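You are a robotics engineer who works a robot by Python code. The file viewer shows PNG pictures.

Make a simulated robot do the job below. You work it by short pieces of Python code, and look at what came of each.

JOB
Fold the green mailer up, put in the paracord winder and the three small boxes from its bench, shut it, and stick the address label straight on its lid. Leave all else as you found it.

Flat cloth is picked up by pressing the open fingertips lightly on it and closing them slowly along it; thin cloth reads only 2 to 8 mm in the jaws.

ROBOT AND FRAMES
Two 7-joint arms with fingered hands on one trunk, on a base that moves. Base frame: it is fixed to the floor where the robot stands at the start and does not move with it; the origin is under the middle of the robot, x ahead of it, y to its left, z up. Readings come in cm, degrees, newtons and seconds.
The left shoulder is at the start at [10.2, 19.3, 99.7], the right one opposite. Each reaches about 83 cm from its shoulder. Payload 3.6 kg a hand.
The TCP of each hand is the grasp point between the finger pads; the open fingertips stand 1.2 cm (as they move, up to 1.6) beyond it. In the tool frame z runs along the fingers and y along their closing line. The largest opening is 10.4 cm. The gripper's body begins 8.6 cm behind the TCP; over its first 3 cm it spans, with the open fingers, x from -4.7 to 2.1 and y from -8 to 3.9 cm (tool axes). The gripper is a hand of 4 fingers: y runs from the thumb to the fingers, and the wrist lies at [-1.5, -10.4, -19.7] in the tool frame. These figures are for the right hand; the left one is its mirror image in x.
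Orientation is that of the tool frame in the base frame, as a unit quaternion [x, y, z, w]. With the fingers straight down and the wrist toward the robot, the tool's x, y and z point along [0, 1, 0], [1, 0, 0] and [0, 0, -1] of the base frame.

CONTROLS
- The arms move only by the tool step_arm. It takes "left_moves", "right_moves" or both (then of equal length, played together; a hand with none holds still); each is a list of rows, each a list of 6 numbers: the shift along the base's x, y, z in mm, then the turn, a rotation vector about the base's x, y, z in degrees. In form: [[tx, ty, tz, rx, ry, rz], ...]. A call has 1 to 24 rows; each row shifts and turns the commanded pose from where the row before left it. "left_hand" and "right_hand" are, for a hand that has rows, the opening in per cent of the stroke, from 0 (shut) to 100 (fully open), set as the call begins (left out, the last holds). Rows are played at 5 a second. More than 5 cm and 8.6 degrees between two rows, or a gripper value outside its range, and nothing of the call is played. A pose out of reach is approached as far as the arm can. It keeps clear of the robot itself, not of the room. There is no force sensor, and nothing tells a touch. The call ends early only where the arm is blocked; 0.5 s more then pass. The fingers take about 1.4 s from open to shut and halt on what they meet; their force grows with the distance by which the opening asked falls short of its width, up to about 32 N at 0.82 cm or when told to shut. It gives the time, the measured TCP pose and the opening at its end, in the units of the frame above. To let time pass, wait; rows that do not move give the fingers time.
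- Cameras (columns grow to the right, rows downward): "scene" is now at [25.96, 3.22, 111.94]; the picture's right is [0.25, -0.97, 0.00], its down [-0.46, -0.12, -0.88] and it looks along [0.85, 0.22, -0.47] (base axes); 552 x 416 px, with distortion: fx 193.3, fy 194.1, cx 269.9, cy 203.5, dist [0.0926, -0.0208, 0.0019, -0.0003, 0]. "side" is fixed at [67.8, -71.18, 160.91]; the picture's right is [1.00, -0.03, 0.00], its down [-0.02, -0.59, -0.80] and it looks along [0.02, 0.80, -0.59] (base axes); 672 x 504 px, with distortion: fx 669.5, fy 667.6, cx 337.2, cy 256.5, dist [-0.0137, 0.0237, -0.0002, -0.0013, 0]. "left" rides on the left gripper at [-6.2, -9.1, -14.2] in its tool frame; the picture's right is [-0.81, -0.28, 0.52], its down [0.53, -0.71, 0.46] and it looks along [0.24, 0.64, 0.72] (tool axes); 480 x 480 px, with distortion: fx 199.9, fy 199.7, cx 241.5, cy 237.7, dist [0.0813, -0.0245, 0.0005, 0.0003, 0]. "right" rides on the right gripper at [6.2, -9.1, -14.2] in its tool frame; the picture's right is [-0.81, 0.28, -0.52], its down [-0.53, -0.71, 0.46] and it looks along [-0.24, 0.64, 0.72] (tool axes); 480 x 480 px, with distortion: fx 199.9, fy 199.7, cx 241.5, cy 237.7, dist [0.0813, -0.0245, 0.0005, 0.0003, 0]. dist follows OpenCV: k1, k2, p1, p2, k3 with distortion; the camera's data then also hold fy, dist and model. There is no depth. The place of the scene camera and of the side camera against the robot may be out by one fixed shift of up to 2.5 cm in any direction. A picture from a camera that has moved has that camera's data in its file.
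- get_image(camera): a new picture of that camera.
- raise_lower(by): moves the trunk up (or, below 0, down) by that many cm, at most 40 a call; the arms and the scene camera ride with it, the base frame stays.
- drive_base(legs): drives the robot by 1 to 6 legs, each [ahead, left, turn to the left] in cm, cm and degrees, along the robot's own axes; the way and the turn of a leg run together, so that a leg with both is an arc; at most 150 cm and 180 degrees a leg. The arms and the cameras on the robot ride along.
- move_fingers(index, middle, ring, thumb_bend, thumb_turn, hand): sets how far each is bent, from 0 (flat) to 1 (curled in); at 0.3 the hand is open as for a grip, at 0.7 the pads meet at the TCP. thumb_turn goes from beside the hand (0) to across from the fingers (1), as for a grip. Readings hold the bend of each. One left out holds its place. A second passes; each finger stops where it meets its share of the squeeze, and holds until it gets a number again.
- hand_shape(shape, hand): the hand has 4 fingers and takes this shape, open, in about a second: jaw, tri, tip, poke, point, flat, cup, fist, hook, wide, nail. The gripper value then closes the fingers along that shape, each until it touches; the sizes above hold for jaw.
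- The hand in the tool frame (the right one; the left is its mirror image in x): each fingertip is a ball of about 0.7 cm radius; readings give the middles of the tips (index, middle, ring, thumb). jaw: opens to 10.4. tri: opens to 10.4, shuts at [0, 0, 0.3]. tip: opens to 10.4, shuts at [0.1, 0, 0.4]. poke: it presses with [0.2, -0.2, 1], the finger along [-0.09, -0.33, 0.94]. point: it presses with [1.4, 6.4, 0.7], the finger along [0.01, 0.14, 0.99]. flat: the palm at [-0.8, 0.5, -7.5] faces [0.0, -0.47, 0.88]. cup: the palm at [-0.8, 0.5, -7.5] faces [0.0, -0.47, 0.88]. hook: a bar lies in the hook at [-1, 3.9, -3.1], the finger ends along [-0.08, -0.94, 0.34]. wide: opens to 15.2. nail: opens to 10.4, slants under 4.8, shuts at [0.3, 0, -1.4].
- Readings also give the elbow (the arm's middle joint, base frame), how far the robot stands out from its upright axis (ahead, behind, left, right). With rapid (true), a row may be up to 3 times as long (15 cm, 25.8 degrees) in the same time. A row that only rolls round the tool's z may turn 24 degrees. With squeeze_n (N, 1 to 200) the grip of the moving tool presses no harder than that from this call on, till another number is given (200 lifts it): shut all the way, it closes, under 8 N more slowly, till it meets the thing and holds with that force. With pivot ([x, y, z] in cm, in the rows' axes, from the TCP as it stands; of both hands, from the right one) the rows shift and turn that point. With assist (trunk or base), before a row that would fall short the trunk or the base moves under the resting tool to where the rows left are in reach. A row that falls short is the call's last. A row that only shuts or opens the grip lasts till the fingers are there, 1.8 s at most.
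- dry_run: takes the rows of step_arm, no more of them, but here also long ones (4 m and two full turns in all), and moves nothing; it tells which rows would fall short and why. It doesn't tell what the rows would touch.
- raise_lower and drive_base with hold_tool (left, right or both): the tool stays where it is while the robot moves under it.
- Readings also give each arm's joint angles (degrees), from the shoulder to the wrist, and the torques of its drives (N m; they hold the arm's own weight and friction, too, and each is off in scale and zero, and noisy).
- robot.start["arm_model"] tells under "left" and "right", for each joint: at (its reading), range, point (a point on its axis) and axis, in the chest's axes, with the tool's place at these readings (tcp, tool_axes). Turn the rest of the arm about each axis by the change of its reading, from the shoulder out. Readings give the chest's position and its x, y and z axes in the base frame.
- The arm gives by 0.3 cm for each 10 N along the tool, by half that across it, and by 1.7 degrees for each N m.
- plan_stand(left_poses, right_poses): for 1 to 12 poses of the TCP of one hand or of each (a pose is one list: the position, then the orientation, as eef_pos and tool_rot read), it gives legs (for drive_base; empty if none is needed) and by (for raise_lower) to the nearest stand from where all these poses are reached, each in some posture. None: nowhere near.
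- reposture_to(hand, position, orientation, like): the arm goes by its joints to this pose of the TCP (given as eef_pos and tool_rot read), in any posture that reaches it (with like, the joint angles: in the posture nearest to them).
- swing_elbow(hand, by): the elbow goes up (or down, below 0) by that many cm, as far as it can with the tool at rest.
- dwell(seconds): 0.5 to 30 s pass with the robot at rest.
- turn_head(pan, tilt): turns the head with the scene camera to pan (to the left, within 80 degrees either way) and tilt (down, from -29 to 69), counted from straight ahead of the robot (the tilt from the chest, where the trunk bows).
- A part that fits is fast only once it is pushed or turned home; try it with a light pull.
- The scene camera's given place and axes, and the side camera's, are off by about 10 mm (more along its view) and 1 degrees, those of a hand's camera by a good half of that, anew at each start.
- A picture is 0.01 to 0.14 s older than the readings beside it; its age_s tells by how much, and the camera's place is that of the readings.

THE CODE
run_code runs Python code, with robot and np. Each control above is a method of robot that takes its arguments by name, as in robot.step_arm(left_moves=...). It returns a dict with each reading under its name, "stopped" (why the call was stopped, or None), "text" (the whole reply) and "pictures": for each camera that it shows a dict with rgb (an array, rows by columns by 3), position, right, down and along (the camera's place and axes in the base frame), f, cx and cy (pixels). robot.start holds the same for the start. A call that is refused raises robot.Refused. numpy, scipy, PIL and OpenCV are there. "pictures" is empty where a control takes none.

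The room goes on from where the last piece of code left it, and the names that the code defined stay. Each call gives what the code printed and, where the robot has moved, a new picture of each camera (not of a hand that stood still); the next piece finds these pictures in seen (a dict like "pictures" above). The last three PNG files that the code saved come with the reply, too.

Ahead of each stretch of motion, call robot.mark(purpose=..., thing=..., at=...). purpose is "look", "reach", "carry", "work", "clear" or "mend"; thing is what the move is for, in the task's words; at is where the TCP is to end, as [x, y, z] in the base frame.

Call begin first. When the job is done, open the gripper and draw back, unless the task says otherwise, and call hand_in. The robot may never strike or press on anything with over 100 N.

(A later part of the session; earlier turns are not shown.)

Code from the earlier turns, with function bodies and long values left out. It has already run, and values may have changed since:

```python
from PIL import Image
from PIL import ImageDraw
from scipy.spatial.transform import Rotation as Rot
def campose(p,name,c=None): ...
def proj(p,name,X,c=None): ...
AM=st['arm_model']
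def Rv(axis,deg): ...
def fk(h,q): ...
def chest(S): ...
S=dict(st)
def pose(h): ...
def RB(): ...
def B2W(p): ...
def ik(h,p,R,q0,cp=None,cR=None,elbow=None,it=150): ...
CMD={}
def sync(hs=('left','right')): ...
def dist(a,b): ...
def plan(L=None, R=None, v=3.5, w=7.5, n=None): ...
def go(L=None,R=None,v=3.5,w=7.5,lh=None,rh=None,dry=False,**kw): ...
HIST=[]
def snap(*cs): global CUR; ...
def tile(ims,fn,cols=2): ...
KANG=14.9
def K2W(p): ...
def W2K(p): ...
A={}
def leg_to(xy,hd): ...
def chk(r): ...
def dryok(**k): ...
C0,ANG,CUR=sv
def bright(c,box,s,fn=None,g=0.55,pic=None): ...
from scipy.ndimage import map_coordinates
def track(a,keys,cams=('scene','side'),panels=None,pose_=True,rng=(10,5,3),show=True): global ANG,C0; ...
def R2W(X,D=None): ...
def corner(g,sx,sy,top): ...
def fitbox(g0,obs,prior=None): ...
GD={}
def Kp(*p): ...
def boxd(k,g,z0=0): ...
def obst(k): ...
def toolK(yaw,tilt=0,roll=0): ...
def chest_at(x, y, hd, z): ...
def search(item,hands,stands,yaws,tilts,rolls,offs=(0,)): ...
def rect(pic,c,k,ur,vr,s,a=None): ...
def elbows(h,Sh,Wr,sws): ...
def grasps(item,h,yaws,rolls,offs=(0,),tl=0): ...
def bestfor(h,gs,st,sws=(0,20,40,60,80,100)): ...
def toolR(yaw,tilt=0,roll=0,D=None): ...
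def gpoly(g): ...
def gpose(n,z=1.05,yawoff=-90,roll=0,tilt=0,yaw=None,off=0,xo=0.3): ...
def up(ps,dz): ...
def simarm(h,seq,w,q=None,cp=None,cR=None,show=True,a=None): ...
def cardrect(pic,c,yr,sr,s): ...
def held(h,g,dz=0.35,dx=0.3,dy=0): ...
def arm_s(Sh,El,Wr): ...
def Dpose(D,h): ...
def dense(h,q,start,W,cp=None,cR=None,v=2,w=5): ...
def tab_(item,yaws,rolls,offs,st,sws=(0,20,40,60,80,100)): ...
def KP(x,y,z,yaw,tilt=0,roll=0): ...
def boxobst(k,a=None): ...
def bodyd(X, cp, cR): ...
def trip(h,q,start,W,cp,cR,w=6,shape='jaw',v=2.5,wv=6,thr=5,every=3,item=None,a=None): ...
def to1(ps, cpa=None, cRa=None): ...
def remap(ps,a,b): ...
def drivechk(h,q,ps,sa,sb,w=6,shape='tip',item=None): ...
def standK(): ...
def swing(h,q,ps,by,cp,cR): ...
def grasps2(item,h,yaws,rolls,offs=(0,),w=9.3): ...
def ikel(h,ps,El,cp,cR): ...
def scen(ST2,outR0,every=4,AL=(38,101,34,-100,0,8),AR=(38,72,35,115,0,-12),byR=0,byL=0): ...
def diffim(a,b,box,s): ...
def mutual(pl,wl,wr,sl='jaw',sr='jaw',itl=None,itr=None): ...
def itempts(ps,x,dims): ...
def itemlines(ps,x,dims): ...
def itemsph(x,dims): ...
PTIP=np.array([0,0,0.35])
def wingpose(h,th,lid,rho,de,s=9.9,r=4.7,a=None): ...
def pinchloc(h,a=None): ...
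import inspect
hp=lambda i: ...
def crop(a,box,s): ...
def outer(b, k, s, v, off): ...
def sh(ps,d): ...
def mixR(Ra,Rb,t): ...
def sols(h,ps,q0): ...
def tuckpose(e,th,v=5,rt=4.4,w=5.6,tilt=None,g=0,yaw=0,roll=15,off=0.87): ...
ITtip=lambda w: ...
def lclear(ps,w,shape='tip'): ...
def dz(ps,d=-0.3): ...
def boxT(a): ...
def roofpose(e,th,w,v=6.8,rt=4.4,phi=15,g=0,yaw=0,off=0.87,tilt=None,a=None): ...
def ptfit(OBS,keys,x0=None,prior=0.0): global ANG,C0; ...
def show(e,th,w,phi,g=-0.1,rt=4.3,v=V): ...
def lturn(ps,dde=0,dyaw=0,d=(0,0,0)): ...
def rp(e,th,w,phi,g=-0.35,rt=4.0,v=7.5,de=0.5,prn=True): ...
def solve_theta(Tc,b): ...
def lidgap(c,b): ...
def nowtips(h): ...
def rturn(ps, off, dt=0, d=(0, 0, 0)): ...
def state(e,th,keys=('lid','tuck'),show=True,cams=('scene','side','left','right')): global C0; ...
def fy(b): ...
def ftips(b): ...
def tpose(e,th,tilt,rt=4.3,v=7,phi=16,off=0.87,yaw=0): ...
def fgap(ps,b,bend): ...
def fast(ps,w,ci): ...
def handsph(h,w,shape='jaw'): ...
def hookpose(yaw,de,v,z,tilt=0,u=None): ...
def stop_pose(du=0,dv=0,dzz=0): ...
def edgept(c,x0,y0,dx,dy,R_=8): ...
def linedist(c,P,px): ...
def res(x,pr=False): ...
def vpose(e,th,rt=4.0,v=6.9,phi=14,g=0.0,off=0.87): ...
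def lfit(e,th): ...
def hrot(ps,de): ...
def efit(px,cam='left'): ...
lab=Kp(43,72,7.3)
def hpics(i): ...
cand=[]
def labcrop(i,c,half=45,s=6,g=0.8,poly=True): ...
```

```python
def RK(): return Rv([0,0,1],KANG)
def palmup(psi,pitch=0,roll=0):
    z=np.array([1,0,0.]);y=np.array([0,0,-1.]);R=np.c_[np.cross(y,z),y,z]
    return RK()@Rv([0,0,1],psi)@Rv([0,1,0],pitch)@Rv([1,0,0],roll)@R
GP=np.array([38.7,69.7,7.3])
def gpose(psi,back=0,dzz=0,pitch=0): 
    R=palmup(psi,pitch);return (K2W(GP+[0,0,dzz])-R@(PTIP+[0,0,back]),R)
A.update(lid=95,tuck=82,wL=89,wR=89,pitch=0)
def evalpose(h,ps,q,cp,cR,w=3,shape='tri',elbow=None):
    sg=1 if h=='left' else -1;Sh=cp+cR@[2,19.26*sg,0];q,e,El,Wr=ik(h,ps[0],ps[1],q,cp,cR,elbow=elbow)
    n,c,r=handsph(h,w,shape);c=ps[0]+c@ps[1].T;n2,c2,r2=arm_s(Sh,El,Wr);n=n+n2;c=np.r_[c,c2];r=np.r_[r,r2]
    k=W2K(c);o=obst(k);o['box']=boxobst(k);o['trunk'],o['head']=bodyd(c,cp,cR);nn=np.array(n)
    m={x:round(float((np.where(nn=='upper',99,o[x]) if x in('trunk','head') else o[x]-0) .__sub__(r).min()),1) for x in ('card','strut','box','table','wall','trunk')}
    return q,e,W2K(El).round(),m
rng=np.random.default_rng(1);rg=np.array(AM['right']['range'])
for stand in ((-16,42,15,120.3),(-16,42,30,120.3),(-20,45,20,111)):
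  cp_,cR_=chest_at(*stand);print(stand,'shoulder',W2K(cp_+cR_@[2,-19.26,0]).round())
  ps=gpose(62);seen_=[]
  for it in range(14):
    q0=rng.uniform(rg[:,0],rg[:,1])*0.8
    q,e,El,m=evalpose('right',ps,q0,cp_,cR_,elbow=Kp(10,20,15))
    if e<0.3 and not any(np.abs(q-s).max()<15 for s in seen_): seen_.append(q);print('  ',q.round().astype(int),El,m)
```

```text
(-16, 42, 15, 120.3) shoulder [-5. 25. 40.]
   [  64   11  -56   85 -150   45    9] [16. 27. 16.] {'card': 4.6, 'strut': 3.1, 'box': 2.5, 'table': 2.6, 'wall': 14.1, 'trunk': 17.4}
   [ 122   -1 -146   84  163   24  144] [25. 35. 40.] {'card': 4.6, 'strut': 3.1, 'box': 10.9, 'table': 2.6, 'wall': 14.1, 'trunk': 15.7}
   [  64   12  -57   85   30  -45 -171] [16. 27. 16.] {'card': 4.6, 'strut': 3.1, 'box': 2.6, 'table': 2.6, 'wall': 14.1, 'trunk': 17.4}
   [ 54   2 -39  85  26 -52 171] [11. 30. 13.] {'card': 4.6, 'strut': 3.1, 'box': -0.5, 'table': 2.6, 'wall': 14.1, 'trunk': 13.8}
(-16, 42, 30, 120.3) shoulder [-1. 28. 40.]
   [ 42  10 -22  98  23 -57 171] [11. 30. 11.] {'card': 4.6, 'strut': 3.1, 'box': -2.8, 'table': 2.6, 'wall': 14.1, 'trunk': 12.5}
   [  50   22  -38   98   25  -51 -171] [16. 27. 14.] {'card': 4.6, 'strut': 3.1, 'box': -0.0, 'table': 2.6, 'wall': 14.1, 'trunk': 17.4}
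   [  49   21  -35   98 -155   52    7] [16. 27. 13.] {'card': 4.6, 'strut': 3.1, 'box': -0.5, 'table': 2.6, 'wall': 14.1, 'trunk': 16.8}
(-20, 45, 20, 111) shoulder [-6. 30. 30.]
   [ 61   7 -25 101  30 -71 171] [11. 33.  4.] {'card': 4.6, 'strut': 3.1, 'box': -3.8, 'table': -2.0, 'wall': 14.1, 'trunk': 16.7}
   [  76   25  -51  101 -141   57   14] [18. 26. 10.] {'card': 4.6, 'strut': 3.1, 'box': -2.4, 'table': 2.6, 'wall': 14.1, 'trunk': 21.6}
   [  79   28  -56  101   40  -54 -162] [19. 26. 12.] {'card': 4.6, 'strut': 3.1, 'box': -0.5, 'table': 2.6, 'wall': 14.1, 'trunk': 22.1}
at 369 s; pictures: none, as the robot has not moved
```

```python
def thumbdown(psi,pitch): return toolK(psi,90-pitch,0)
def placepose(Rg,slope,hp):
    # label frame at the dispenser is K-aligned and level; Rg is the tool's orientation against that level label
    Rl=RB()@Rv([0,1,0],slope);R=Rl@RK().T@Rg
    c=B2W([0.65-5.7*0+(-5.75+1.3),-2-3.8+1.5,7.55+hp]);return (c-R@PTIP,R)
def post(ps,cp_,cR_,seeds,els=((5,10,12),(8,15,25),(10,25,40))):
    for q0 in seeds:
        for el in els:
            q,e,El,m=evalpose('right',ps,q0,cp_,cR_,elbow=Kp(*el))
            if e<0.4: print('    ',q.round().astype(int),El,{k:v for k,v in m.items() if v<6})
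for stand in ((-16,42,12,120.3),(-14,40,5,120.3),(-13,42,8,127)):
    cp_,cR_=chest_at(*stand);print(stand,'shoulder',W2K(cp_+cR_@[2,-19.26,0]).round())
    print('  palm-up');post(gpose(60),cp_,cR_,[[64,11,-56,85,-150,45,9]],els=((10,25,12),(16,27,18),(20,28,25)))
    R=thumbdown(62,30);print('  thumb-below');post((K2W(GP)-R@PTIP,R),cp_,cR_,[[64,20,-56,85,20,-60,10]],els=((10,25,12),(16,27,18),(20,28,25)))
for stand in ((-36,30,0,120.3),(-42,30,8,120.3),(-36,24,15,120.3)):
    cp_,cR_=chest_at(*stand);print('place',stand,'shoulder',W2K(cp_+cR_@[2,-19.26,0]).round())
    print('  palm-up');post(placepose(palmup(60),18,3.2),cp_,cR_,[[40,30,-40,130,-130,60,9]],els=((-15,-5,10),(-12,-12,20)))
    print('  thumb-below');post(placepose(thumbdown(62,0),16,2.8),cp_,cR_,[[40,30,-40,110,20,-30,10]],els=((-25,-5,10),(-15,-12,20)))
```

```text
(-16, 42, 12, 120.3) shoulder [-6. 24. 40.]
  palm-up
     [  58    3  -48   82 -154   49    0] [12. 29. 14.] {'card': 4.1, 'strut': 2.9, 'box': 0.7, 'table': 2.6}
     [  68   10  -64   82 -151   43   16] [16. 26. 17.] {'card': 4.1, 'strut': 2.9, 'box': 3.8, 'table': 2.6}
     [  84   14  -87   82 -151   35   40] [21. 25. 23.] {'card': 4.1, 'strut': 2.9, 'table': 2.6}
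  thumb-below
     [ 58   7 -53  67   2  15  27] [12. 27. 14.] {'box': -0.9, 'table': 3.4}
     [ 65  11 -67  67  41  18   0] [15. 25. 16.] {'box': 0.9, 'table': 3.4}
     [ 82  13 -99  67  85  35 -19] [20. 25. 22.] {'box': 3.9, 'table': 3.4}
(-14, 40, 5, 120.3) shoulder [-6. 21. 40.]
  palm-up
     [  60   -7  -53   75 -156   48   -1] [12. 29. 15.] {'card': 4.1, 'strut': 2.9, 'box': 1.5, 'table': 2.6}
     [  70   -1  -68   75 -152   42   15] [16. 27. 18.] {'card': 4.1, 'strut': 2.9, 'box': 4.2, 'table': 2.6}
     [  85    2  -90   75 -150   34   39] [20. 26. 24.] {'card': 4.1, 'strut': 2.9, 'table': 2.6}
  thumb-below
     [ 60  -3 -58  60   0  16  27] [12. 27. 15.] {'box': -0.6, 'table': 3.4}
     [ 66   1 -71  60  38  19   2] [15. 26. 16.] {'box': 0.9, 'table': 3.4}
     [  83    2 -102   60   85   35  -17] [19. 26. 22.] {'box': 3.7, 'table': 3.4}
(-13, 42, 8, 127) shoulder [-7. 23. 47.]
  palm-up
     [  48   -4  -51   66 -152   37   -8] [10. 30. 21.] {'card': 4.1, 'strut': 2.9, 'box': 5.6, 'table': 2.6}
     [  55    1  -65   66 -151   32    6] [13. 28. 23.] {'card': 4.1, 'strut': 2.9, 'table': 2.6}
     [  66    4  -84   66 -152   26   29] [17. 27. 26.] {'card': 4.1, 'strut': 2.9, 'table': 2.6}
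  thumb-below
     [ 51  -5 -54  40  -2  33  26] [11. 31. 22.] {'box': 1.3, 'table': 3.4}
     [ 55  -3 -69  40  22  34  15] [13. 30. 23.] {'box': 2.0, 'table': 3.4}
     [ 63  -1 -90  40  52  39   5] [15. 30. 25.] {'box': 3.1, 'table': 3.4}
place (-36, 30, 0, 120.3) shoulder [-30.  11.  40.]
  palm-up
     [  40   35  -38  132 -132   69   12] [-21.  -6.  14.] {'box': -0.6}
     [  61   49  -64  132 -132   53   29] [-16. -11.  22.] {'box': -0.6}
  thumb-below
     [ 28  34 -50 100  27  43  12] [-27.  -5.  13.] {'box': -0.7, 'table': 3.0}
     [ 58  43 -92 100  62  62 -11] [-17.  -8.  18.] {'box': -0.7, 'table': 3.0}
place (-42, 30, 8, 120.3) shoulder [-33.  12.  40.]
  palm-up
     [  38   38  -28  126 -127   67    9] [-23.  -5.  15.] {'box': -0.6}
     [  58   54  -55  126 -125   49   24] [-18. -10.  23.] {'box': -0.6}
  thumb-below
     [ 29  36 -43  95  31  45  14] [-27.  -4.  13.] {'box': -0.7, 'table': 3.0}
     [ 57  46 -86  95  65  64  -7] [-18.  -7.  20.] {'box': -0.7, 'table': 3.0}
place (-36, 24, 15, 120.3) shoulder [-25.   7.  40.]
  palm-up
     [  27   31  -27  138 -144   74   18] [-18.  -7.  12.] {'box': -0.6}
     [  43   48  -47  138 -146   61   38] [-11. -12.  19.] {'box': -0.6}
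  thumb-below
     [ 11  26 -31 105  20  40   9] [-26.  -6.  11.] {'box': -0.7, 'table': 3.0}
     [ 36  44 -69 105  60  59 -19] [-15. -11.  16.] {'box': -0.7, 'table': 3.0}
at 369 s; pictures: none, as the robot has not moved
```

```python
cp,cR=chest(S);SA=standK();SB=(-16,42,12,SA[3]);cpB,cRB=chest_at(*SB)
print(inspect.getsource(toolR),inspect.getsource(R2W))
# left park
LP=(R2W([38,30,115]),toolR(-10,30,-20))
WL=[sh(CMD['left'],(1.2,1.0,4)),(Kp(8,50,24),mixR(CMD['left'][1],LP[1],0.5)),LP]
ql=trip('left',S['left_joint angles'],CMD['left'],WL,cp,cR,w=10,shape='tip',v=3,wv=7,every=3,a=A,thr=6)
drivechk('left',ql,LP,SA,SB,10,'tip')
# right lift
RU=(Kp(6,34,22),toolK(0,5,15))
WR=[sh(CMD['right'],(0,-0.5,3)),RU]
qr=trip('right',S['right_joint angles'],CMD['right'],WR,cp,cR,w=6,shape='jaw',v=3,wv=7,every=2,a=A,thr=6)
pl=plan(WL,WR+[RU],3,7);print('mutual',mutual(pl,10,7,'tip','jaw'))
PREB=(Kp(31.5,54,22),palmup(60));PREA=remap(PREB,(cpB,cRB),(cp,cR));print(W2K(PREA[0]))
q2,e,El,m=evalpose('right',PREA,[84,14,-87,82,-151,35,40],cp,cR,elbow=Kp(0,12,27));print(q2.round(),e,El,m)
def jpath(h,qa,qb,n=10):
    for t in np.linspace(0,1,n+1):
        q=qa*(1-t)+qb*t;p,R,pts,_=fk(h,q);p=cp+cR@p;R=cR@R;pts=cp+pts@cR.T
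        nn,c,r=handsph(h,4,'jaw');c=p+c@R.T;k=W2K(c);o=obst(k);o['box']=boxobst(k);o['trunk'],o['head']=bodyd(c,cp,cR)
        print(round(t,1),W2K(p).round(),{x:round(float((o[x]-r).min()),1) for x in('card','box','head')},mutual({'left':[LP],'right':[(p,R)]},10,4,'tip','jaw')[0])
jpath('right',qr,q2)
```

```text
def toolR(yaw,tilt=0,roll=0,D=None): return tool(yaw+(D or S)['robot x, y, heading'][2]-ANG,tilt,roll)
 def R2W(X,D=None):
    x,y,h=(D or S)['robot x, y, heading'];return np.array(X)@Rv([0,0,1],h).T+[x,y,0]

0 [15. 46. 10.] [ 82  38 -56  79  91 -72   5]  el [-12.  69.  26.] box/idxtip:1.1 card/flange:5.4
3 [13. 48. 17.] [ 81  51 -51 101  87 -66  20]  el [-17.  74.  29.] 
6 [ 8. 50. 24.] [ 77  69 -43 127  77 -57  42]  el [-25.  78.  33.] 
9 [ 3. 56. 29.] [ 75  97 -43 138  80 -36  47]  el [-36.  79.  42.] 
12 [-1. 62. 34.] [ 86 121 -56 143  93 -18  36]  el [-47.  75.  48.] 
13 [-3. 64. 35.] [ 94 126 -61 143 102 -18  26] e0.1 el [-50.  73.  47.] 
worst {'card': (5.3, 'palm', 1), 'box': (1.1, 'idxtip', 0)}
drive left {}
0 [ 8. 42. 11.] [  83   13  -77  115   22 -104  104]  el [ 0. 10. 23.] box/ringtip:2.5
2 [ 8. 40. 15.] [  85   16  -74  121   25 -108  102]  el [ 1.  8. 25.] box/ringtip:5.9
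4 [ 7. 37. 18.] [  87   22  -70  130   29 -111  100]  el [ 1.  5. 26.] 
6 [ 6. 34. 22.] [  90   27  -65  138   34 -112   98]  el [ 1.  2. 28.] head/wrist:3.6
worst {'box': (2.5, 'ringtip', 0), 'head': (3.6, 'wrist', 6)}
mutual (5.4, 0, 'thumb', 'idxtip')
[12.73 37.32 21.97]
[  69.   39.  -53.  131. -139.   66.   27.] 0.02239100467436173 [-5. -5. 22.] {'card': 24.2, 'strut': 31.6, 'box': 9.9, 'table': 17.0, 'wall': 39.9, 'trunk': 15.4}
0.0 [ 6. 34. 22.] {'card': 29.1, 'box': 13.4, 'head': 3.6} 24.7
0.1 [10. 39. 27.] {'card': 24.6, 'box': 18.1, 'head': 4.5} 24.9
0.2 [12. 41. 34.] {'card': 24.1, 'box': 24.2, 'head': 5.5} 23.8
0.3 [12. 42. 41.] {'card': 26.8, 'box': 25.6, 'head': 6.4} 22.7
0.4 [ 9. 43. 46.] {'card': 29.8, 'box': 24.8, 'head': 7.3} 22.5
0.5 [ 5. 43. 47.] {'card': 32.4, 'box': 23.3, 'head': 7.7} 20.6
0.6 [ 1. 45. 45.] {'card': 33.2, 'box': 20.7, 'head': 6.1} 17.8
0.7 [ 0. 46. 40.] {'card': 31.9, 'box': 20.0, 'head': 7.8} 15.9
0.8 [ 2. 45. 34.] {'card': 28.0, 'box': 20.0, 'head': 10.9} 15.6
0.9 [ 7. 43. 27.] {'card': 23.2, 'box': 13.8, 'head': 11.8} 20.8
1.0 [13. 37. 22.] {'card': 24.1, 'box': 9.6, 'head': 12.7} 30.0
at 369 s; pictures: none, as the robot has not moved
```

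```python
SB=(-17,43,13,SA[3]);cpB,cRB=chest_at(*SB)
PREB=(Kp(31,55,19),palmup(60));PREA=remap(PREB,(cpB,cRB),(cp,cR));print(W2K(PREA[0]))
RU=(Kp(10,38,17),toolK(5,10,15))
qr=trip('right',S['right_joint angles'],CMD['right'],[sh(CMD['right'],(0,-0.5,3)),RU],cp,cR,w=6,shape='jaw',v=3,wv=7,every=0,a=A,thr=6);print(qr.round())
q2,e,El,m=evalpose('right',PREA,[80,39,-65,131,41,-60,-145],cp,cR,elbow=Kp(-3,-4,26));print(q2.round(),e,El,m)
jpath('right',qr,q2)
drivechk('right',q2,PREA,SA,SB,4,'jaw')
W=[gpose(60,7,2.5),gpose(60,3.5,0),gpose(60),gpose(60,0,5),gpose(60,9,10)]
q3=trip('right',q2,PREB,W,cpB,cRB,w=3.5,shape='jaw',v=3,wv=7,every=1,a=A,thr=5)
SC=(-39,30,5,SA[3]);cpC,cRC=chest_at(*SC);PC=remap(W[-1],(cpB,cRB),(cpC,cRC));print(W2K(PC[0]))
drivechk('right',q3,W[-1],SB,SC,0.2,'jaw')
q4=trip('right',q3,PC,[placepose(palmup(60),10,7),placepose(palmup(60),19,3.5)],cpC,cRC,w=0.2,shape='jaw',v=3,wv=7,every=1,a=A,thr=5)
```

```text
[13.37 36.44 18.97]
worst {'box': (2.5, 'ringtip', 0)}
[ 88.  26. -75. 128.  22. -97.  95.]
[  78.   46.  -70.  129.   36.  -54. -143.] 0.0042684217699699555 [-4. -7. 26.] {'card': 24.2, 'strut': 31.8, 'box': 6.9, 'table': 14.3, 'wall': 39.2, 'trunk': 16.5}
0.0 [10. 38. 17.] {'card': 23.1, 'box': 8.2, 'head': 10.1} 21.2
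0.1 [10. 37. 16.] {'card': 23.4, 'box': 6.9, 'head': 10.7} 23.1
0.2 [10. 35. 15.] {'card': 23.5, 'box': 6.2, 'head': 11.3} 26.5
0.3 [11. 34. 15.] {'card': 23.9, 'box': 5.9, 'head': 11.9} 28.2
0.4 [12. 33. 15.] {'card': 24.2, 'box': 5.4, 'head': 12.4} 28.7
0.5 [13. 33. 15.] {'card': 24.1, 'box': 5.2, 'head': 12.9} 29.1
0.6 [14. 33. 16.] {'card': 24.1, 'box': 5.4, 'head': 13.4} 29.5
0.7 [15. 34. 16.] {'card': 24.0, 'box': 5.6, 'head': 13.8} 30.5
0.8 [15. 35. 17.] {'card': 23.8, 'box': 5.8, 'head': 14.2} 32.0
0.9 [14. 36. 18.] {'card': 23.8, 'box': 6.0, 'head': 14.6} 33.6
1.0 [13. 36. 19.] {'card': 24.1, 'box': 6.6, 'head': 15.1} 32.3
drive right {'card': (7.4, 'ringtip', np.float64(1.0)), 'box': (6.5, 'ring', np.float64(0.5))}
0 [32. 57. 17.] [  77   42  -71  124   34  -53 -144]  el [17. 12. 25.] 
1 [33. 58. 15.] [  76   39  -72  119   32  -51 -145]  el [17. 13. 24.] 
2 [33. 60. 13.] [  76   35  -73  114   30  -49 -145]  el [18. 15. 23.] 
3 [34. 62. 12.] [  75   32  -74  109   29  -47 -146]  el [18. 17. 22.] 
4 [35. 63. 10.] [  75   28  -75  103   28  -44 -147]  el [18. 19. 21.] strut/ringtip:4.3 label/midtip:4.3 foot/ring:4.6
5 [36. 65.  9.] [  75   25  -75   97   28  -42 -148]  el [18. 20. 21.] label/midtip:2.8 foot/ring:3.4 disp/idxtip:3.7 strut/ring:3.8 table/palm:4.4
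6 [37. 66.  7.] [  75   21  -76   92   28  -39 -149]  el [18. 22. 20.] label/midtip:2.2 foot/ring:2.3 disp/idxtip:2.6 table/palm:3.1 strut/ring:3.3
7 [38. 68.  7.] [  76   19  -76   87   29  -38 -150]  el [18. 24. 21.] label/idxtip:1.7 disp/idxtip:1.7 foot/ring:2.5 strut/ring:3.0 table/palm:3.1
8 [39. 69.  7.] [  78   16  -77   83   31  -37 -151]  el [19. 26. 21.] disp/idxtip:0.8 label/idxtip:1.7 foot/ring:2.6 strut/ring:2.9 table/palm:3.1 card/wrist:4.1
9 [39. 69. 10.] [  80   16  -76   86   33  -41 -151]  el [19. 25. 22.] label/idxtip:-0.7 disp/idxtip:0.8 strut/ring:3.3 card/wrist:3.4
10 [39. 69. 12.] [  82   17  -75   89   34  -44 -150]  el [20. 25. 23.] label/mid:0.9 disp/idx:2.2 card/flange:2.7 strut/ring:3.7
11 [37. 67. 14.] [  82   21  -75   96   34  -47 -149]  el [20. 23. 23.] label/mid:2.7 card/flange:3.3 disp/idx:3.8 strut/ring:4.1
12 [36. 65. 15.] [  81   25  -74  103   34  -49 -147]  el [20. 21. 23.] card/palm:4.5 strut/ring:4.6 label/midtip:4.9
13 [35. 64. 16.] [  81   29  -73  109   34  -51 -146]  el [20. 19. 24.] 
14 [34. 62. 17.] [  81   33  -72  115   35  -53 -145]  el [19. 17. 24.] 
worst {'card': (2.7, 'flange', 10), 'strut': (2.9, 'ring', 8), 'foot': (2.3, 'ring', 6), 'disp': (0.8, 'idxtip', 8), 'label': (-0.7, 'idxtip', 9), 'table': (3.1, 'palm', 6)}
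[14.12 41.32 17.3 ]
drive right {'card': (4.8, 'ringtip', np.float64(0.25)), 'strut': (6.1, 'ringtip', np.float64(0.0)), 'box': (5.4, 'ring', np.float64(0.55))}
0 [12. 39. 17.] [  79   37  -72  120   36  -53 -144]  el [-8. -3. 24.] 
1 [10. 37. 16.] [  78   42  -72  124   37  -53 -143]  el [-9. -5. 25.] box/idx:4.9
2 [ 8. 35. 16.] [  76   46  -71  128   38  -52 -142]  el [-11.  -8.  25.] box/idx:4.5
3 [ 7. 33. 15.] [  74   51  -71  132   39  -50 -142]  el [-13. -10.  26.] box/idx:3.9
4 [ 5. 31. 15.] [  72   57  -71  136   41  -48 -141]  el [-14. -12.  27.] box/idx:3.3
5 [ 5. 31. 13.] [  72   56  -72  133   46  -46 -143]  el [-14. -12.  27.] box/idx:1.9
6 [ 5. 31. 11.] [  73   56  -73  130   51  -44 -145]  el [-14. -12.  27.] box/idx:0.4
worst {'box': (0.4, 'idx', 6)}
at 369 s; pictures: none, as the robot has not moved
```

```python
LP=(R2W([45,29,116]),toolR(-12,28,-22))
WL=[sh(CMD['left'],(1.2,0.8,4)),(Kp(11,50,23),mixR(CMD['left'][1],LP[1],0.45)),LP]
ql=trip('left',S['left_joint angles'],CMD['left'],WL,cp,cR,w=10,shape='tip',v=3,wv=7,every=3,a=A,thr=6)
drivechk('left',ql,LP,SA,SB,10,'tip')
RU=(Kp(11,38,20),toolK(5,12,15))
WR=[sh(CMD['right'],(0,-0.5,3)),(Kp(9.5,39.5,16.5),mixR(CMD['right'][1],RU[1],0.55)),RU]
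qr=trip('right',S['right_joint angles'],CMD['right'],WR,cp,cR,w=6,shape='jaw',v=3,wv=7,every=0,a=A,thr=6);print(qr.round())
pl=plan(WL,WR,[2.2,3.5,4],7);print('mutual',mutual(pl,10,7,'tip','jaw'),len(pl['left']))
if dryok(L=WL,R=WR,v=[2.2,3.5,4],w=7):
    robot.mark(purpose='clear',thing="green mailer, shut",at=[float(x) for x in RU[0]])
    r=go(L=WL,R=WR,v=[2.2,3.5,4],w=7,rh=30,lh=35)
    print(S['right_shape'],S['right_width'],S['right_fingertips'],S['right_joint angles'],S['left_joint angles'],S['left_width'])
    snap()
    tile([bright('scene',(180,160,360,320),4.3,None,0.7),bright('side',(230,260,410,440),3.9,None,0.7)],'a.png',2)
```

```text
0 [15. 46. 10.] [ 82  38 -56  79  90 -72   5]  el [-12.  69.  26.] box/idxtip:1.1 card/flange:5.4
3 [14. 48. 16.] [ 82  48 -52  96  88 -68  17]  el [-16.  73.  29.] 
6 [11. 50. 23.] [ 80  62 -45 117  82 -60  34]  el [-22.  77.  31.] 
9 [ 8. 56. 29.] [ 76  82 -39 126  84 -47  38]  el [-30.  80.  37.] 
12 [ 5. 62. 34.] [ 79 103 -43 131  91 -29  38]  el [-39.  79.  44.] 
13 [ 4. 64. 36.] [ 82 109 -46 132  94 -25  36]  el [-42.  78.  46.] 
worst {'card': (5.4, 'flange', 0), 'box': (1.1, 'idxtip', 0)}
drive left {}
worst {'box': (2.5, 'ringtip', 0)}
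[ 91.  25. -72. 128.  24. -99.  93.]
mutual (5.3, 0, 'thumb', 'idxtip') 12
dry 12 every row is in reach
left fingertips at the last pose, as now bent (base frame): [[57.5, 35.8, 118.3], [49.6, 35.5, 119.2], [48.5, 37.2, 119.2], [47.6, 31.7, 113.2]]
right fingertips at the last pose, as now bent (base frame): [[67.1, 11.7, 100.3], [67.7, 10.2, 99.9], [67.8, 8.7, 99.7], [59.3, 7.9, 99.0]]
wide 4.58 [[0.62, 2.99, 0.43], [-1.03, 2.97, 0.41], [-2.69, 2.99, 0.06], [-0.04, -3.08, 0.36]] [91.4, 24.8, -72.6, 127.7, 24.1, -99.9, 93.8] [78.4, 110.5, -44.7, 131.4, 96.4, -22.1, 34.1] 3.64
at 375 s; pictures: scene, right, left, side, a.png
```

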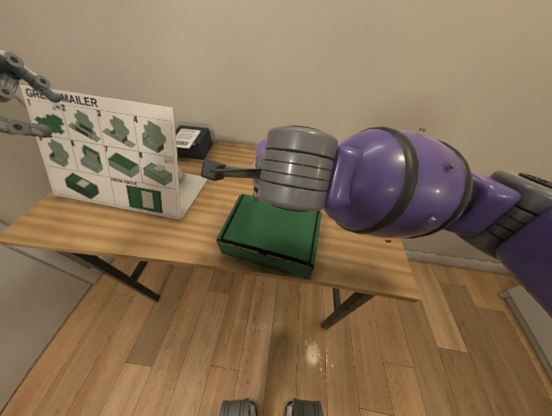

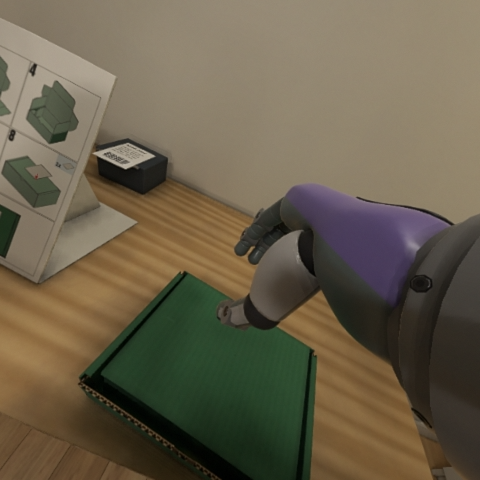

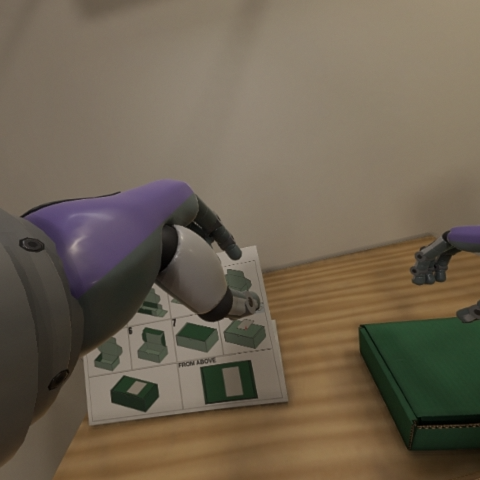

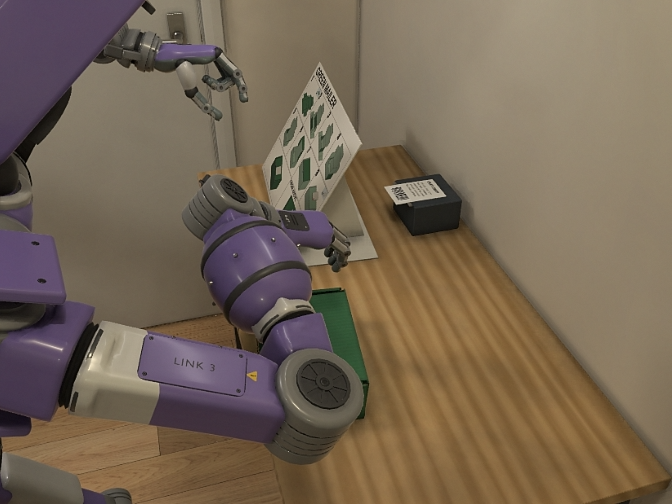

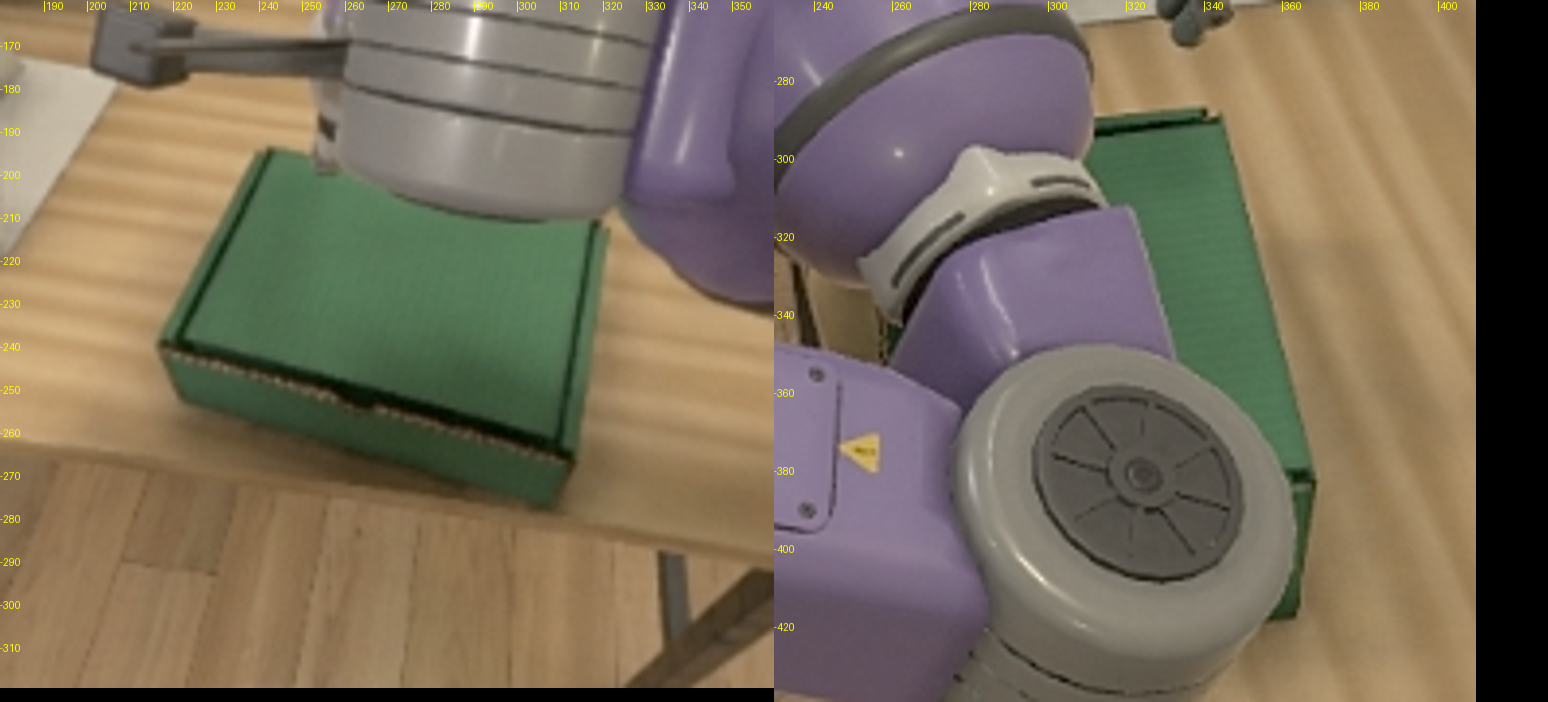

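```python
import cv2
def cardview(pic,c,s0=(0,24),t0=(0,16),ppc=30):
    o=np.array([12,62.2,0.2]);ey_=np.array([3.6,41.3,0]);ey_/=np.linalg.norm(ey_);et=np.array([14.9,-1.1,26.2]);et/=np.linalg.norm(et)
    ss=np.arange(s0[1],s0[0]-1,-1/ppc);tt=np.arange(t0[1],t0[0]-1,-1/ppc);Sg,Tg=np.meshgrid(ss,tt)
    X=K2W(o+Sg.reshape(-1,1)*ey_+Tg.reshape(-1,1)*et);uv=proj(pic,c,X).reshape(Sg.shape+(2,)).astype(np.float32)
    return Image.fromarray((255*(cv2.remap(pic['rgb'],uv[...,0],uv[...,1],cv2.INTER_CUBIC)/255.)**0.75).astype(np.uint8))
ctr=Kp(15,72,4.5);cand=[]
for i in range(len(HIST)):
    try: d=hpics(i)
    except Exception: continue
    for c in ('left','right'):
        if c in d:
            t,Rc=campose(d[c],c);Y=(ctr-t)@Rc;k=W2K(t)
            if Y[2]>0 and np.hypot(Y[0],Y[1])<1.0*Y[2] and k[0]<12: cand.append((round(float(np.linalg.norm(ctr-t)),1),i,c))
cand.sort();print(cand[:14])
tile([cardview(CUR['left'],'left')]+[cardview(hpics(i)[c],c) for _,i,c in cand[:10:2]],'a.png',3)
```

```text
[(20.4, 72, 'left'), (20.4, 73, 'left'), (21.3, 77, 'left'), (22.8, 78, 'left'), (24.8, 74, 'left'), (24.8, 75, 'left'), (26.7, 71, 'left'), (34.3, 96, 'left'), (35.1, 94, 'left'), (35.1, 95, 'left'), (38.8, 97, 'left'), (38.8, 98, 'left'), (39.9, 119, 'left'), (40.0, 118, 'left')]
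at 375 s; pictures: none, as the robot has not moved
```

```python
ims=[cardview(CUR['left'],'left',(0,22),(0,14),26)]+[cardview(hpics(i)['left'],'left',(0,22),(0,14),26) for i in (72,77,78,74,71)]
print([i.size for i in ims]);tile(ims,'c.png',3)
```

```text
[(598, 390), (598, 390), (598, 390), (598, 390), (598, 390), (598, 390)]
at 375 s; pictures: c.png
```

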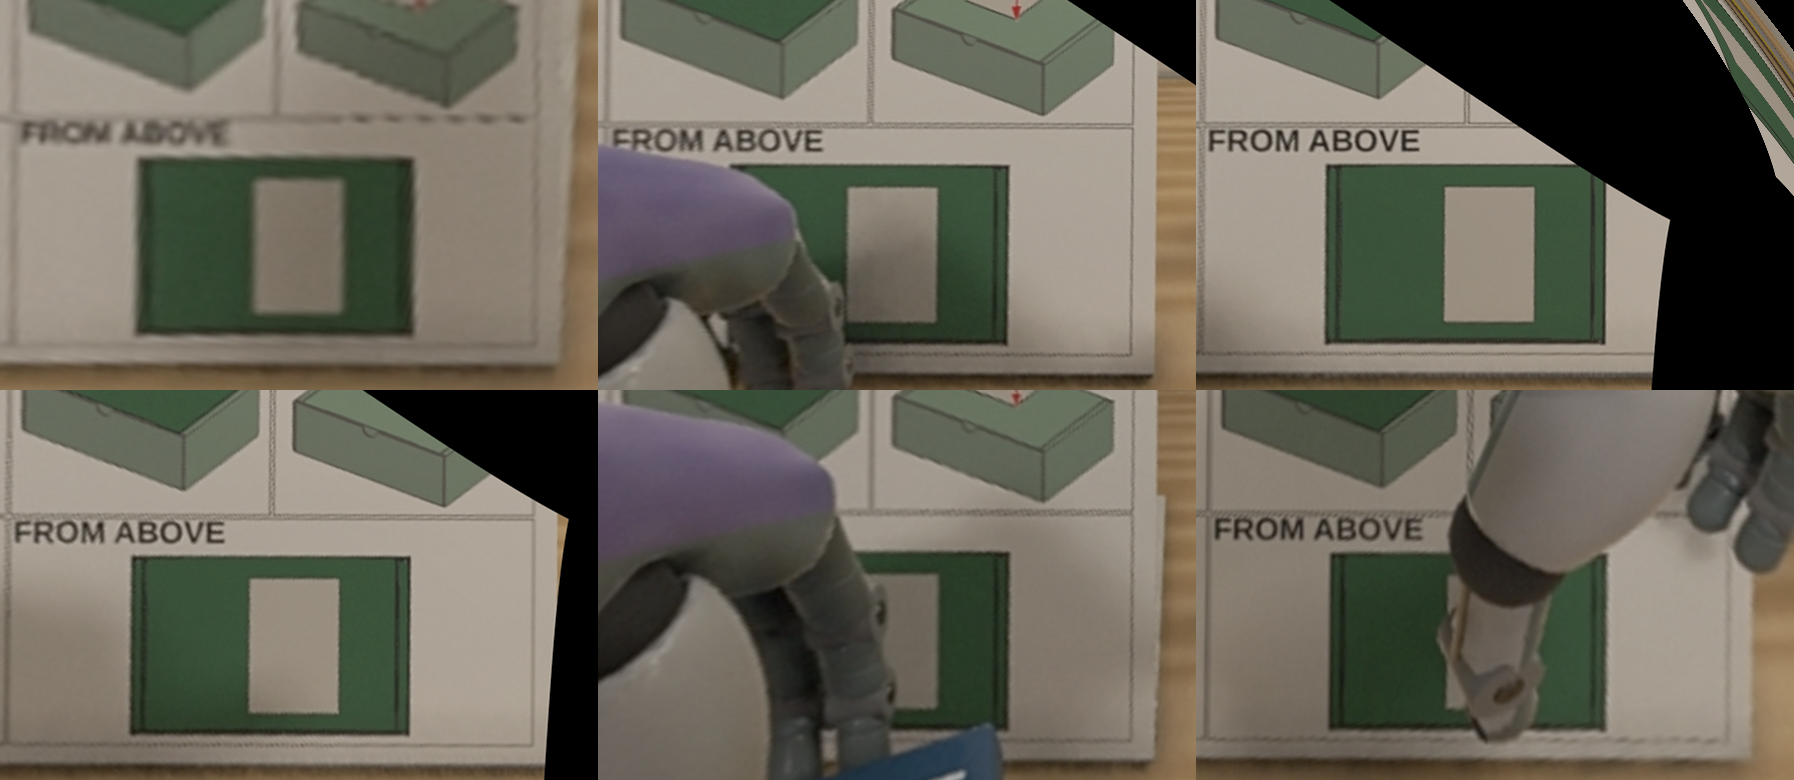

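```python
A.update(lid=95,tuck=82,pitch=0)
track(A,['B'],['scene','side','right','left'],panels=['oL','oR','base','B','F']);A.update(B=86)
cp,cR=chest(S);SA=standK();SB=(-17,43,13,SA[3]);cpB,cRB=chest_at(*SB)
PREB=(Kp(31,55,19),palmup(60));PREA=remap(PREB,(cpB,cRB),chest_at(*SA));LP=CMD['left']
q2,e,El,m=evalpose('right',PREA,[80,39,-65,131,41,-60,-145],cp,cR,elbow=Kp(-3,-4,27));print(q2.round(),e,El,m)
jpath('right',np.array(S['right_joint angles']),q2,5)
robot.mark(purpose='reach',thing="address label",at=[float(x) for x in gpose(60)[0]])
try:
    r=robot.reposture_to(hand='right',position=[float(x) for x in PREA[0]],orientation=[float(x) for x in Rot.from_matrix(PREA[1]).as_quat()],like=[float(x) for x in q2]);chk(r);sync()
    print(S['t'],S['right_joint angles'],dist(pose('right'),PREA),S['chest position'])
except robot.Refused as ex: print('refused',ex)
```

```text
{'B': 84.2} [64.57  7.33 79.95] 6.83 n 373 med 0.59 K [ 9.1 35.1  0. ]
[  81.   46.  -73.  130.   35.  -54. -140.] 0.004293978059172163 [-4. -7. 27.] {'card': 24.5, 'strut': 32.0, 'box': 6.9, 'table': 14.3, 'wall': 40.0, 'trunk': 15.9}
0.0 [11. 38. 20.] {'card': 23.2, 'box': 11.3, 'head': 8.5} 20.7
0.2 [11. 35. 18.] {'card': 23.6, 'box': 8.8, 'head': 10.0} 25.2
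0.4 [12. 33. 17.] {'card': 24.3, 'box': 7.5, 'head': 11.3} 26.0
0.6 [14. 33. 17.] {'card': 24.2, 'box': 6.9, 'head': 12.4} 27.1
0.8 [14. 35. 18.] {'card': 23.9, 'box': 6.5, 'head': 13.5} 30.4
1.0 [13. 36. 19.] {'card': 24.4, 'box': 6.7, 'head': 14.5} 30.3
379.4 [81.6, 46.4, -73.5, 130.4, 34.7, -53.8, -139.3] (np.float64(0.09781624039563316), np.float64(0.12491126691730019)) [27.18, -8.73, 120.21]
at 379 s; pictures: scene, right, side
```

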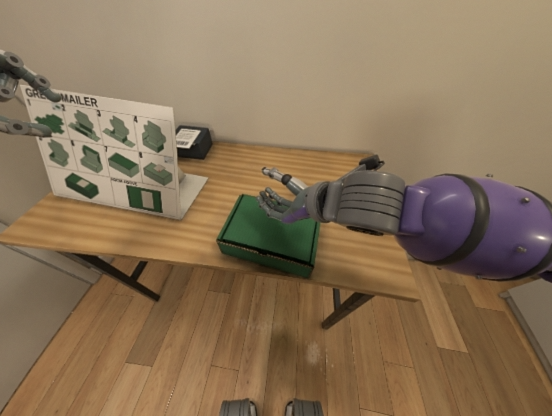

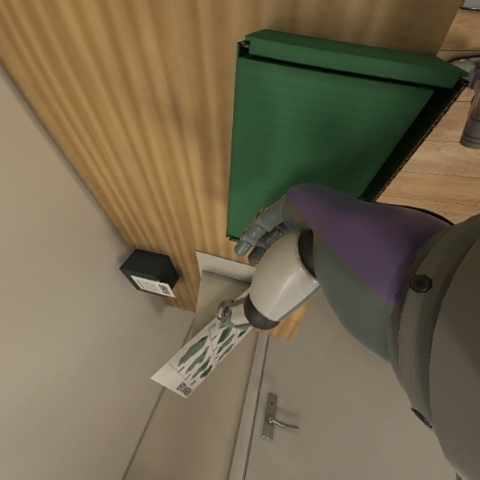

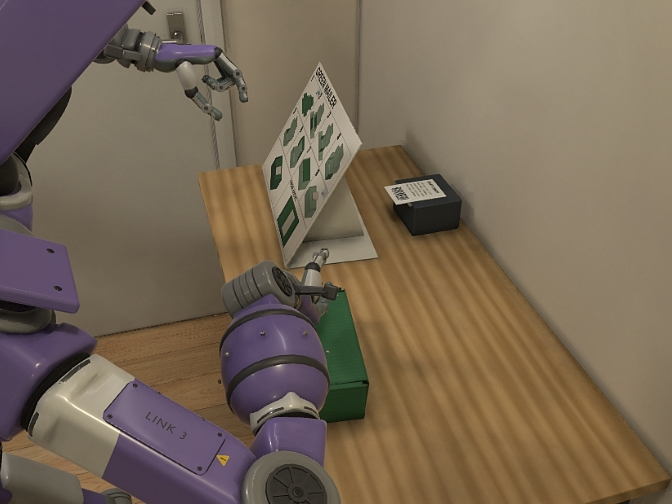

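```python
SA=standK()
drivechk('right',np.array(S['right_joint angles']),pose('right'),SA,SB,4.6,'jaw');drivechk('left',np.array(S['left_joint angles']),pose('left'),SA,SB,3.6,'tip')
leg=leg_to(Kp(SB[0],SB[1],0),SB[2]+KANG);print(leg)
robot.mark(purpose='reach',thing="address label",at=[float(x) for x in PREB[0]])
r=robot.drive_base(legs=[leg]);chk(r);sync()
print(standK(),W2K(pose('right')[0]),W2K(pose('left')[0]),S['right_joint angles'])
snap()
def labov(c,half=60,s=5,g=None):
    g=GD['label'] if g is None else g
    pic=CUR[c];uv=proj(pic,c,corner(g,-0.3,0,1)[None])[0];box=tuple(int(x) for x in (uv[0]-half,uv[1]-half,uv[0]+half,uv[1]+half))
    im=Image.fromarray((255*(pic['rgb']/255.)**0.8).astype(np.uint8)).crop(box);im=im.resize((int(im.width*s),int(im.height*s)),Image.BICUBIC);d=ImageDraw.Draw(im)
    for x,y in (proj(pic,c,np.array(gpoly(g)[:4]))+0.5-np.array(box[:2]))*s: d.ellipse([x-3,y-3,x+3,y+3],outline=(255,0,255))
    for x in range((box[0]//10+1)*10,box[2],10): d.text(((x+0.5-box[0])*s,0),'|%d'%x,fill=(255,255,0))
    for y in range((box[1]//10+1)*10,box[3],10): d.text((0,(y+0.5-box[1])*s-5),'-%d'%y,fill=(255,255,0))
    return im
tile([labov('right',50,6),labov('left',50,6),labov('side',50,6)],'a.png',3)
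```

```text
drive right {'card': (6.9, 'thtip', np.float64(1.0)), 'box': (6.4, 'ring', np.float64(0.55))}
drive left {}
[21.6, 10.6, 4.9]
(np.float64(-16.41381672978093), np.float64(42.5486190533865), 12.999999999999998, 120.32) [30.92 55.19 19.04] [20.32 81.49 35.82] [81.5, 46.3, -73.5, 130.4, 34.5, -53.8, -139.1]
at 382 s; pictures: scene, right, left, side, a.png
```

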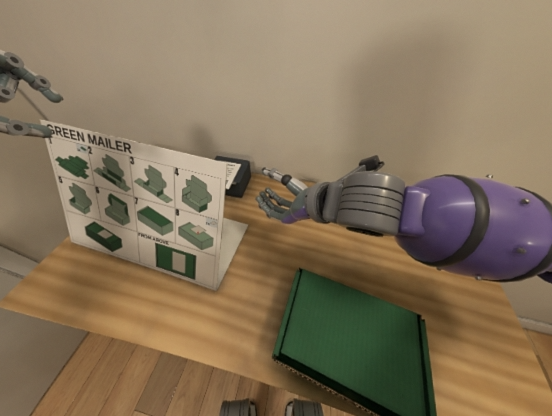

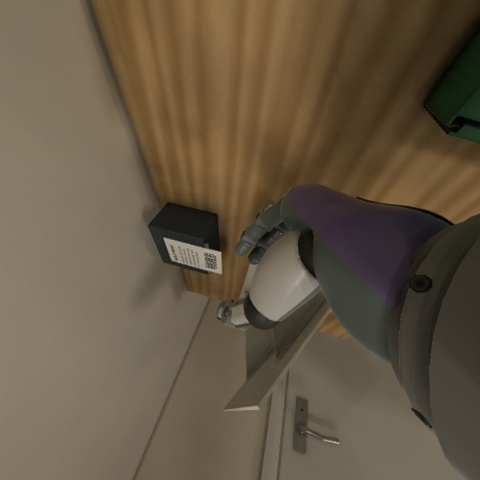

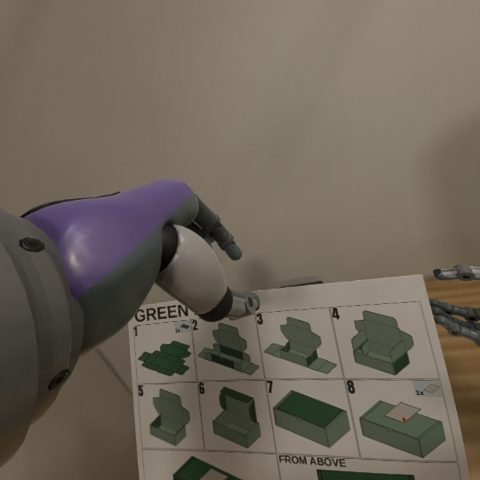

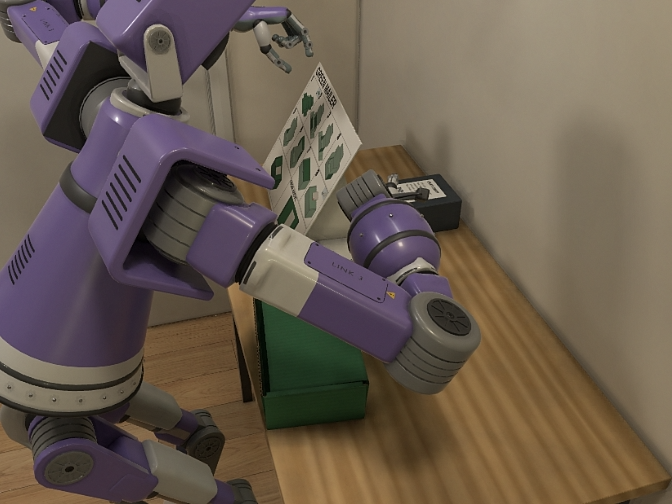

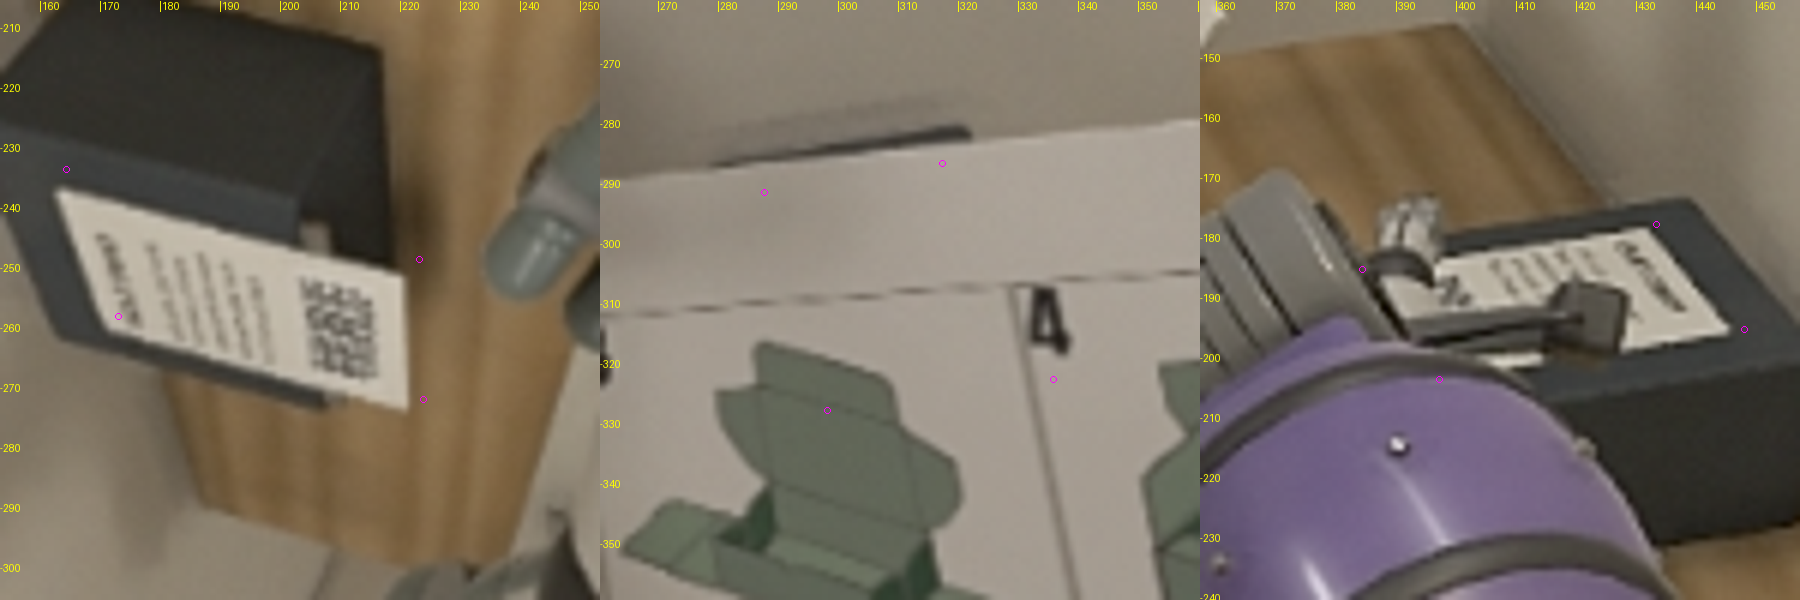

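```python
def quad(c,approx,pic=None,thr=None):
    # refine a bright quadrilateral's corners from its edges
    pic=pic or CUR[c];g=pic['rgb'].astype(float).mean(2);P=np.array(approx,float);cen=P.mean(0);Ls=[]
    for i in range(4):
        a,b=P[i],P[(i+1)%4];d=(b-a)/np.linalg.norm(b-a);n=np.array([-d[1],d[0]]);n=n if n@(a-cen)>0 else -n;pts=[]
        for s in np.linspace(0.12,0.88,15):
            ts=np.arange(-2.5,2.51,0.1);X=a+(b-a)*s+ts[:,None]*n;v=map_coordinates(g,[X[:,1],X[:,0]],order=1);hi,lo=v[:8].mean(),v[-8:].mean()
            if hi-lo>25: j=np.argmax(v<(hi+lo)/2);pts.append(X[j])
        if len(pts)<4: Ls.append((a,d));continue
        pts=np.array(pts);m=pts.mean(0);dd=np.linalg.svd(pts-m)[2][0];res=np.abs((pts-m)@[-dd[1],dd[0]]);k=res<max(0.35,np.median(res)*2);m=pts[k].mean(0);Ls.append((m,np.linalg.svd(pts[k]-m)[2][0]))
    out=[]
    for i in range(4):
        (p,d),(q,e)=Ls[i-1],Ls[i];t=np.linalg.solve(np.c_[d,-e],q-p);out.append(p+d*t[0])
    return np.array(out)
ORD=[(1,-1,1),(-1,-1,1),(-1,1,1),(1,1,1)]
Q1=quad('right',[(162.3,236.3),(220.3,251),(221.3,273.7),(171,259.5)]);print(Q1.round(1))
LOBS=[(CUR['right'],'right',k,q) for k,q in zip(ORD,Q1)]
g,e=fitbox([43,72,0.3,11.25,7.5,7.3],LOBS,prior=np.array([0.01,0.01,0.01,10,10,0.5]));print(g,e)
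g2,e=fitbox([43,72,0.3,11.25,7.5,7.25],LOBS,prior=np.array([0.01,0.01,0.01,0.01,0.01,20]));print(g2,e)
p,R=pose('right');print(proj(CUR['right'],'right',p+np.array(S['right_fingertips'])@R.T).round(1))
bright('right',(200,210,290,340),7,'a.png',0.8)
```

```text
[[162.4 236.7]
 [220.7 251.6]
 [221.8 274.3]
 [171.1 260.5]]
[43.12 71.86  0.4  11.25  7.5   8.18] 0.15
[43.75 73.35  0.35 11.77  7.9   7.25] 0.15
[[246.3 247.5]
 [259.5 256.3]
 [274.4 263.4]
 [233.2 308.6]]
at 382 s; pictures: a.png
```

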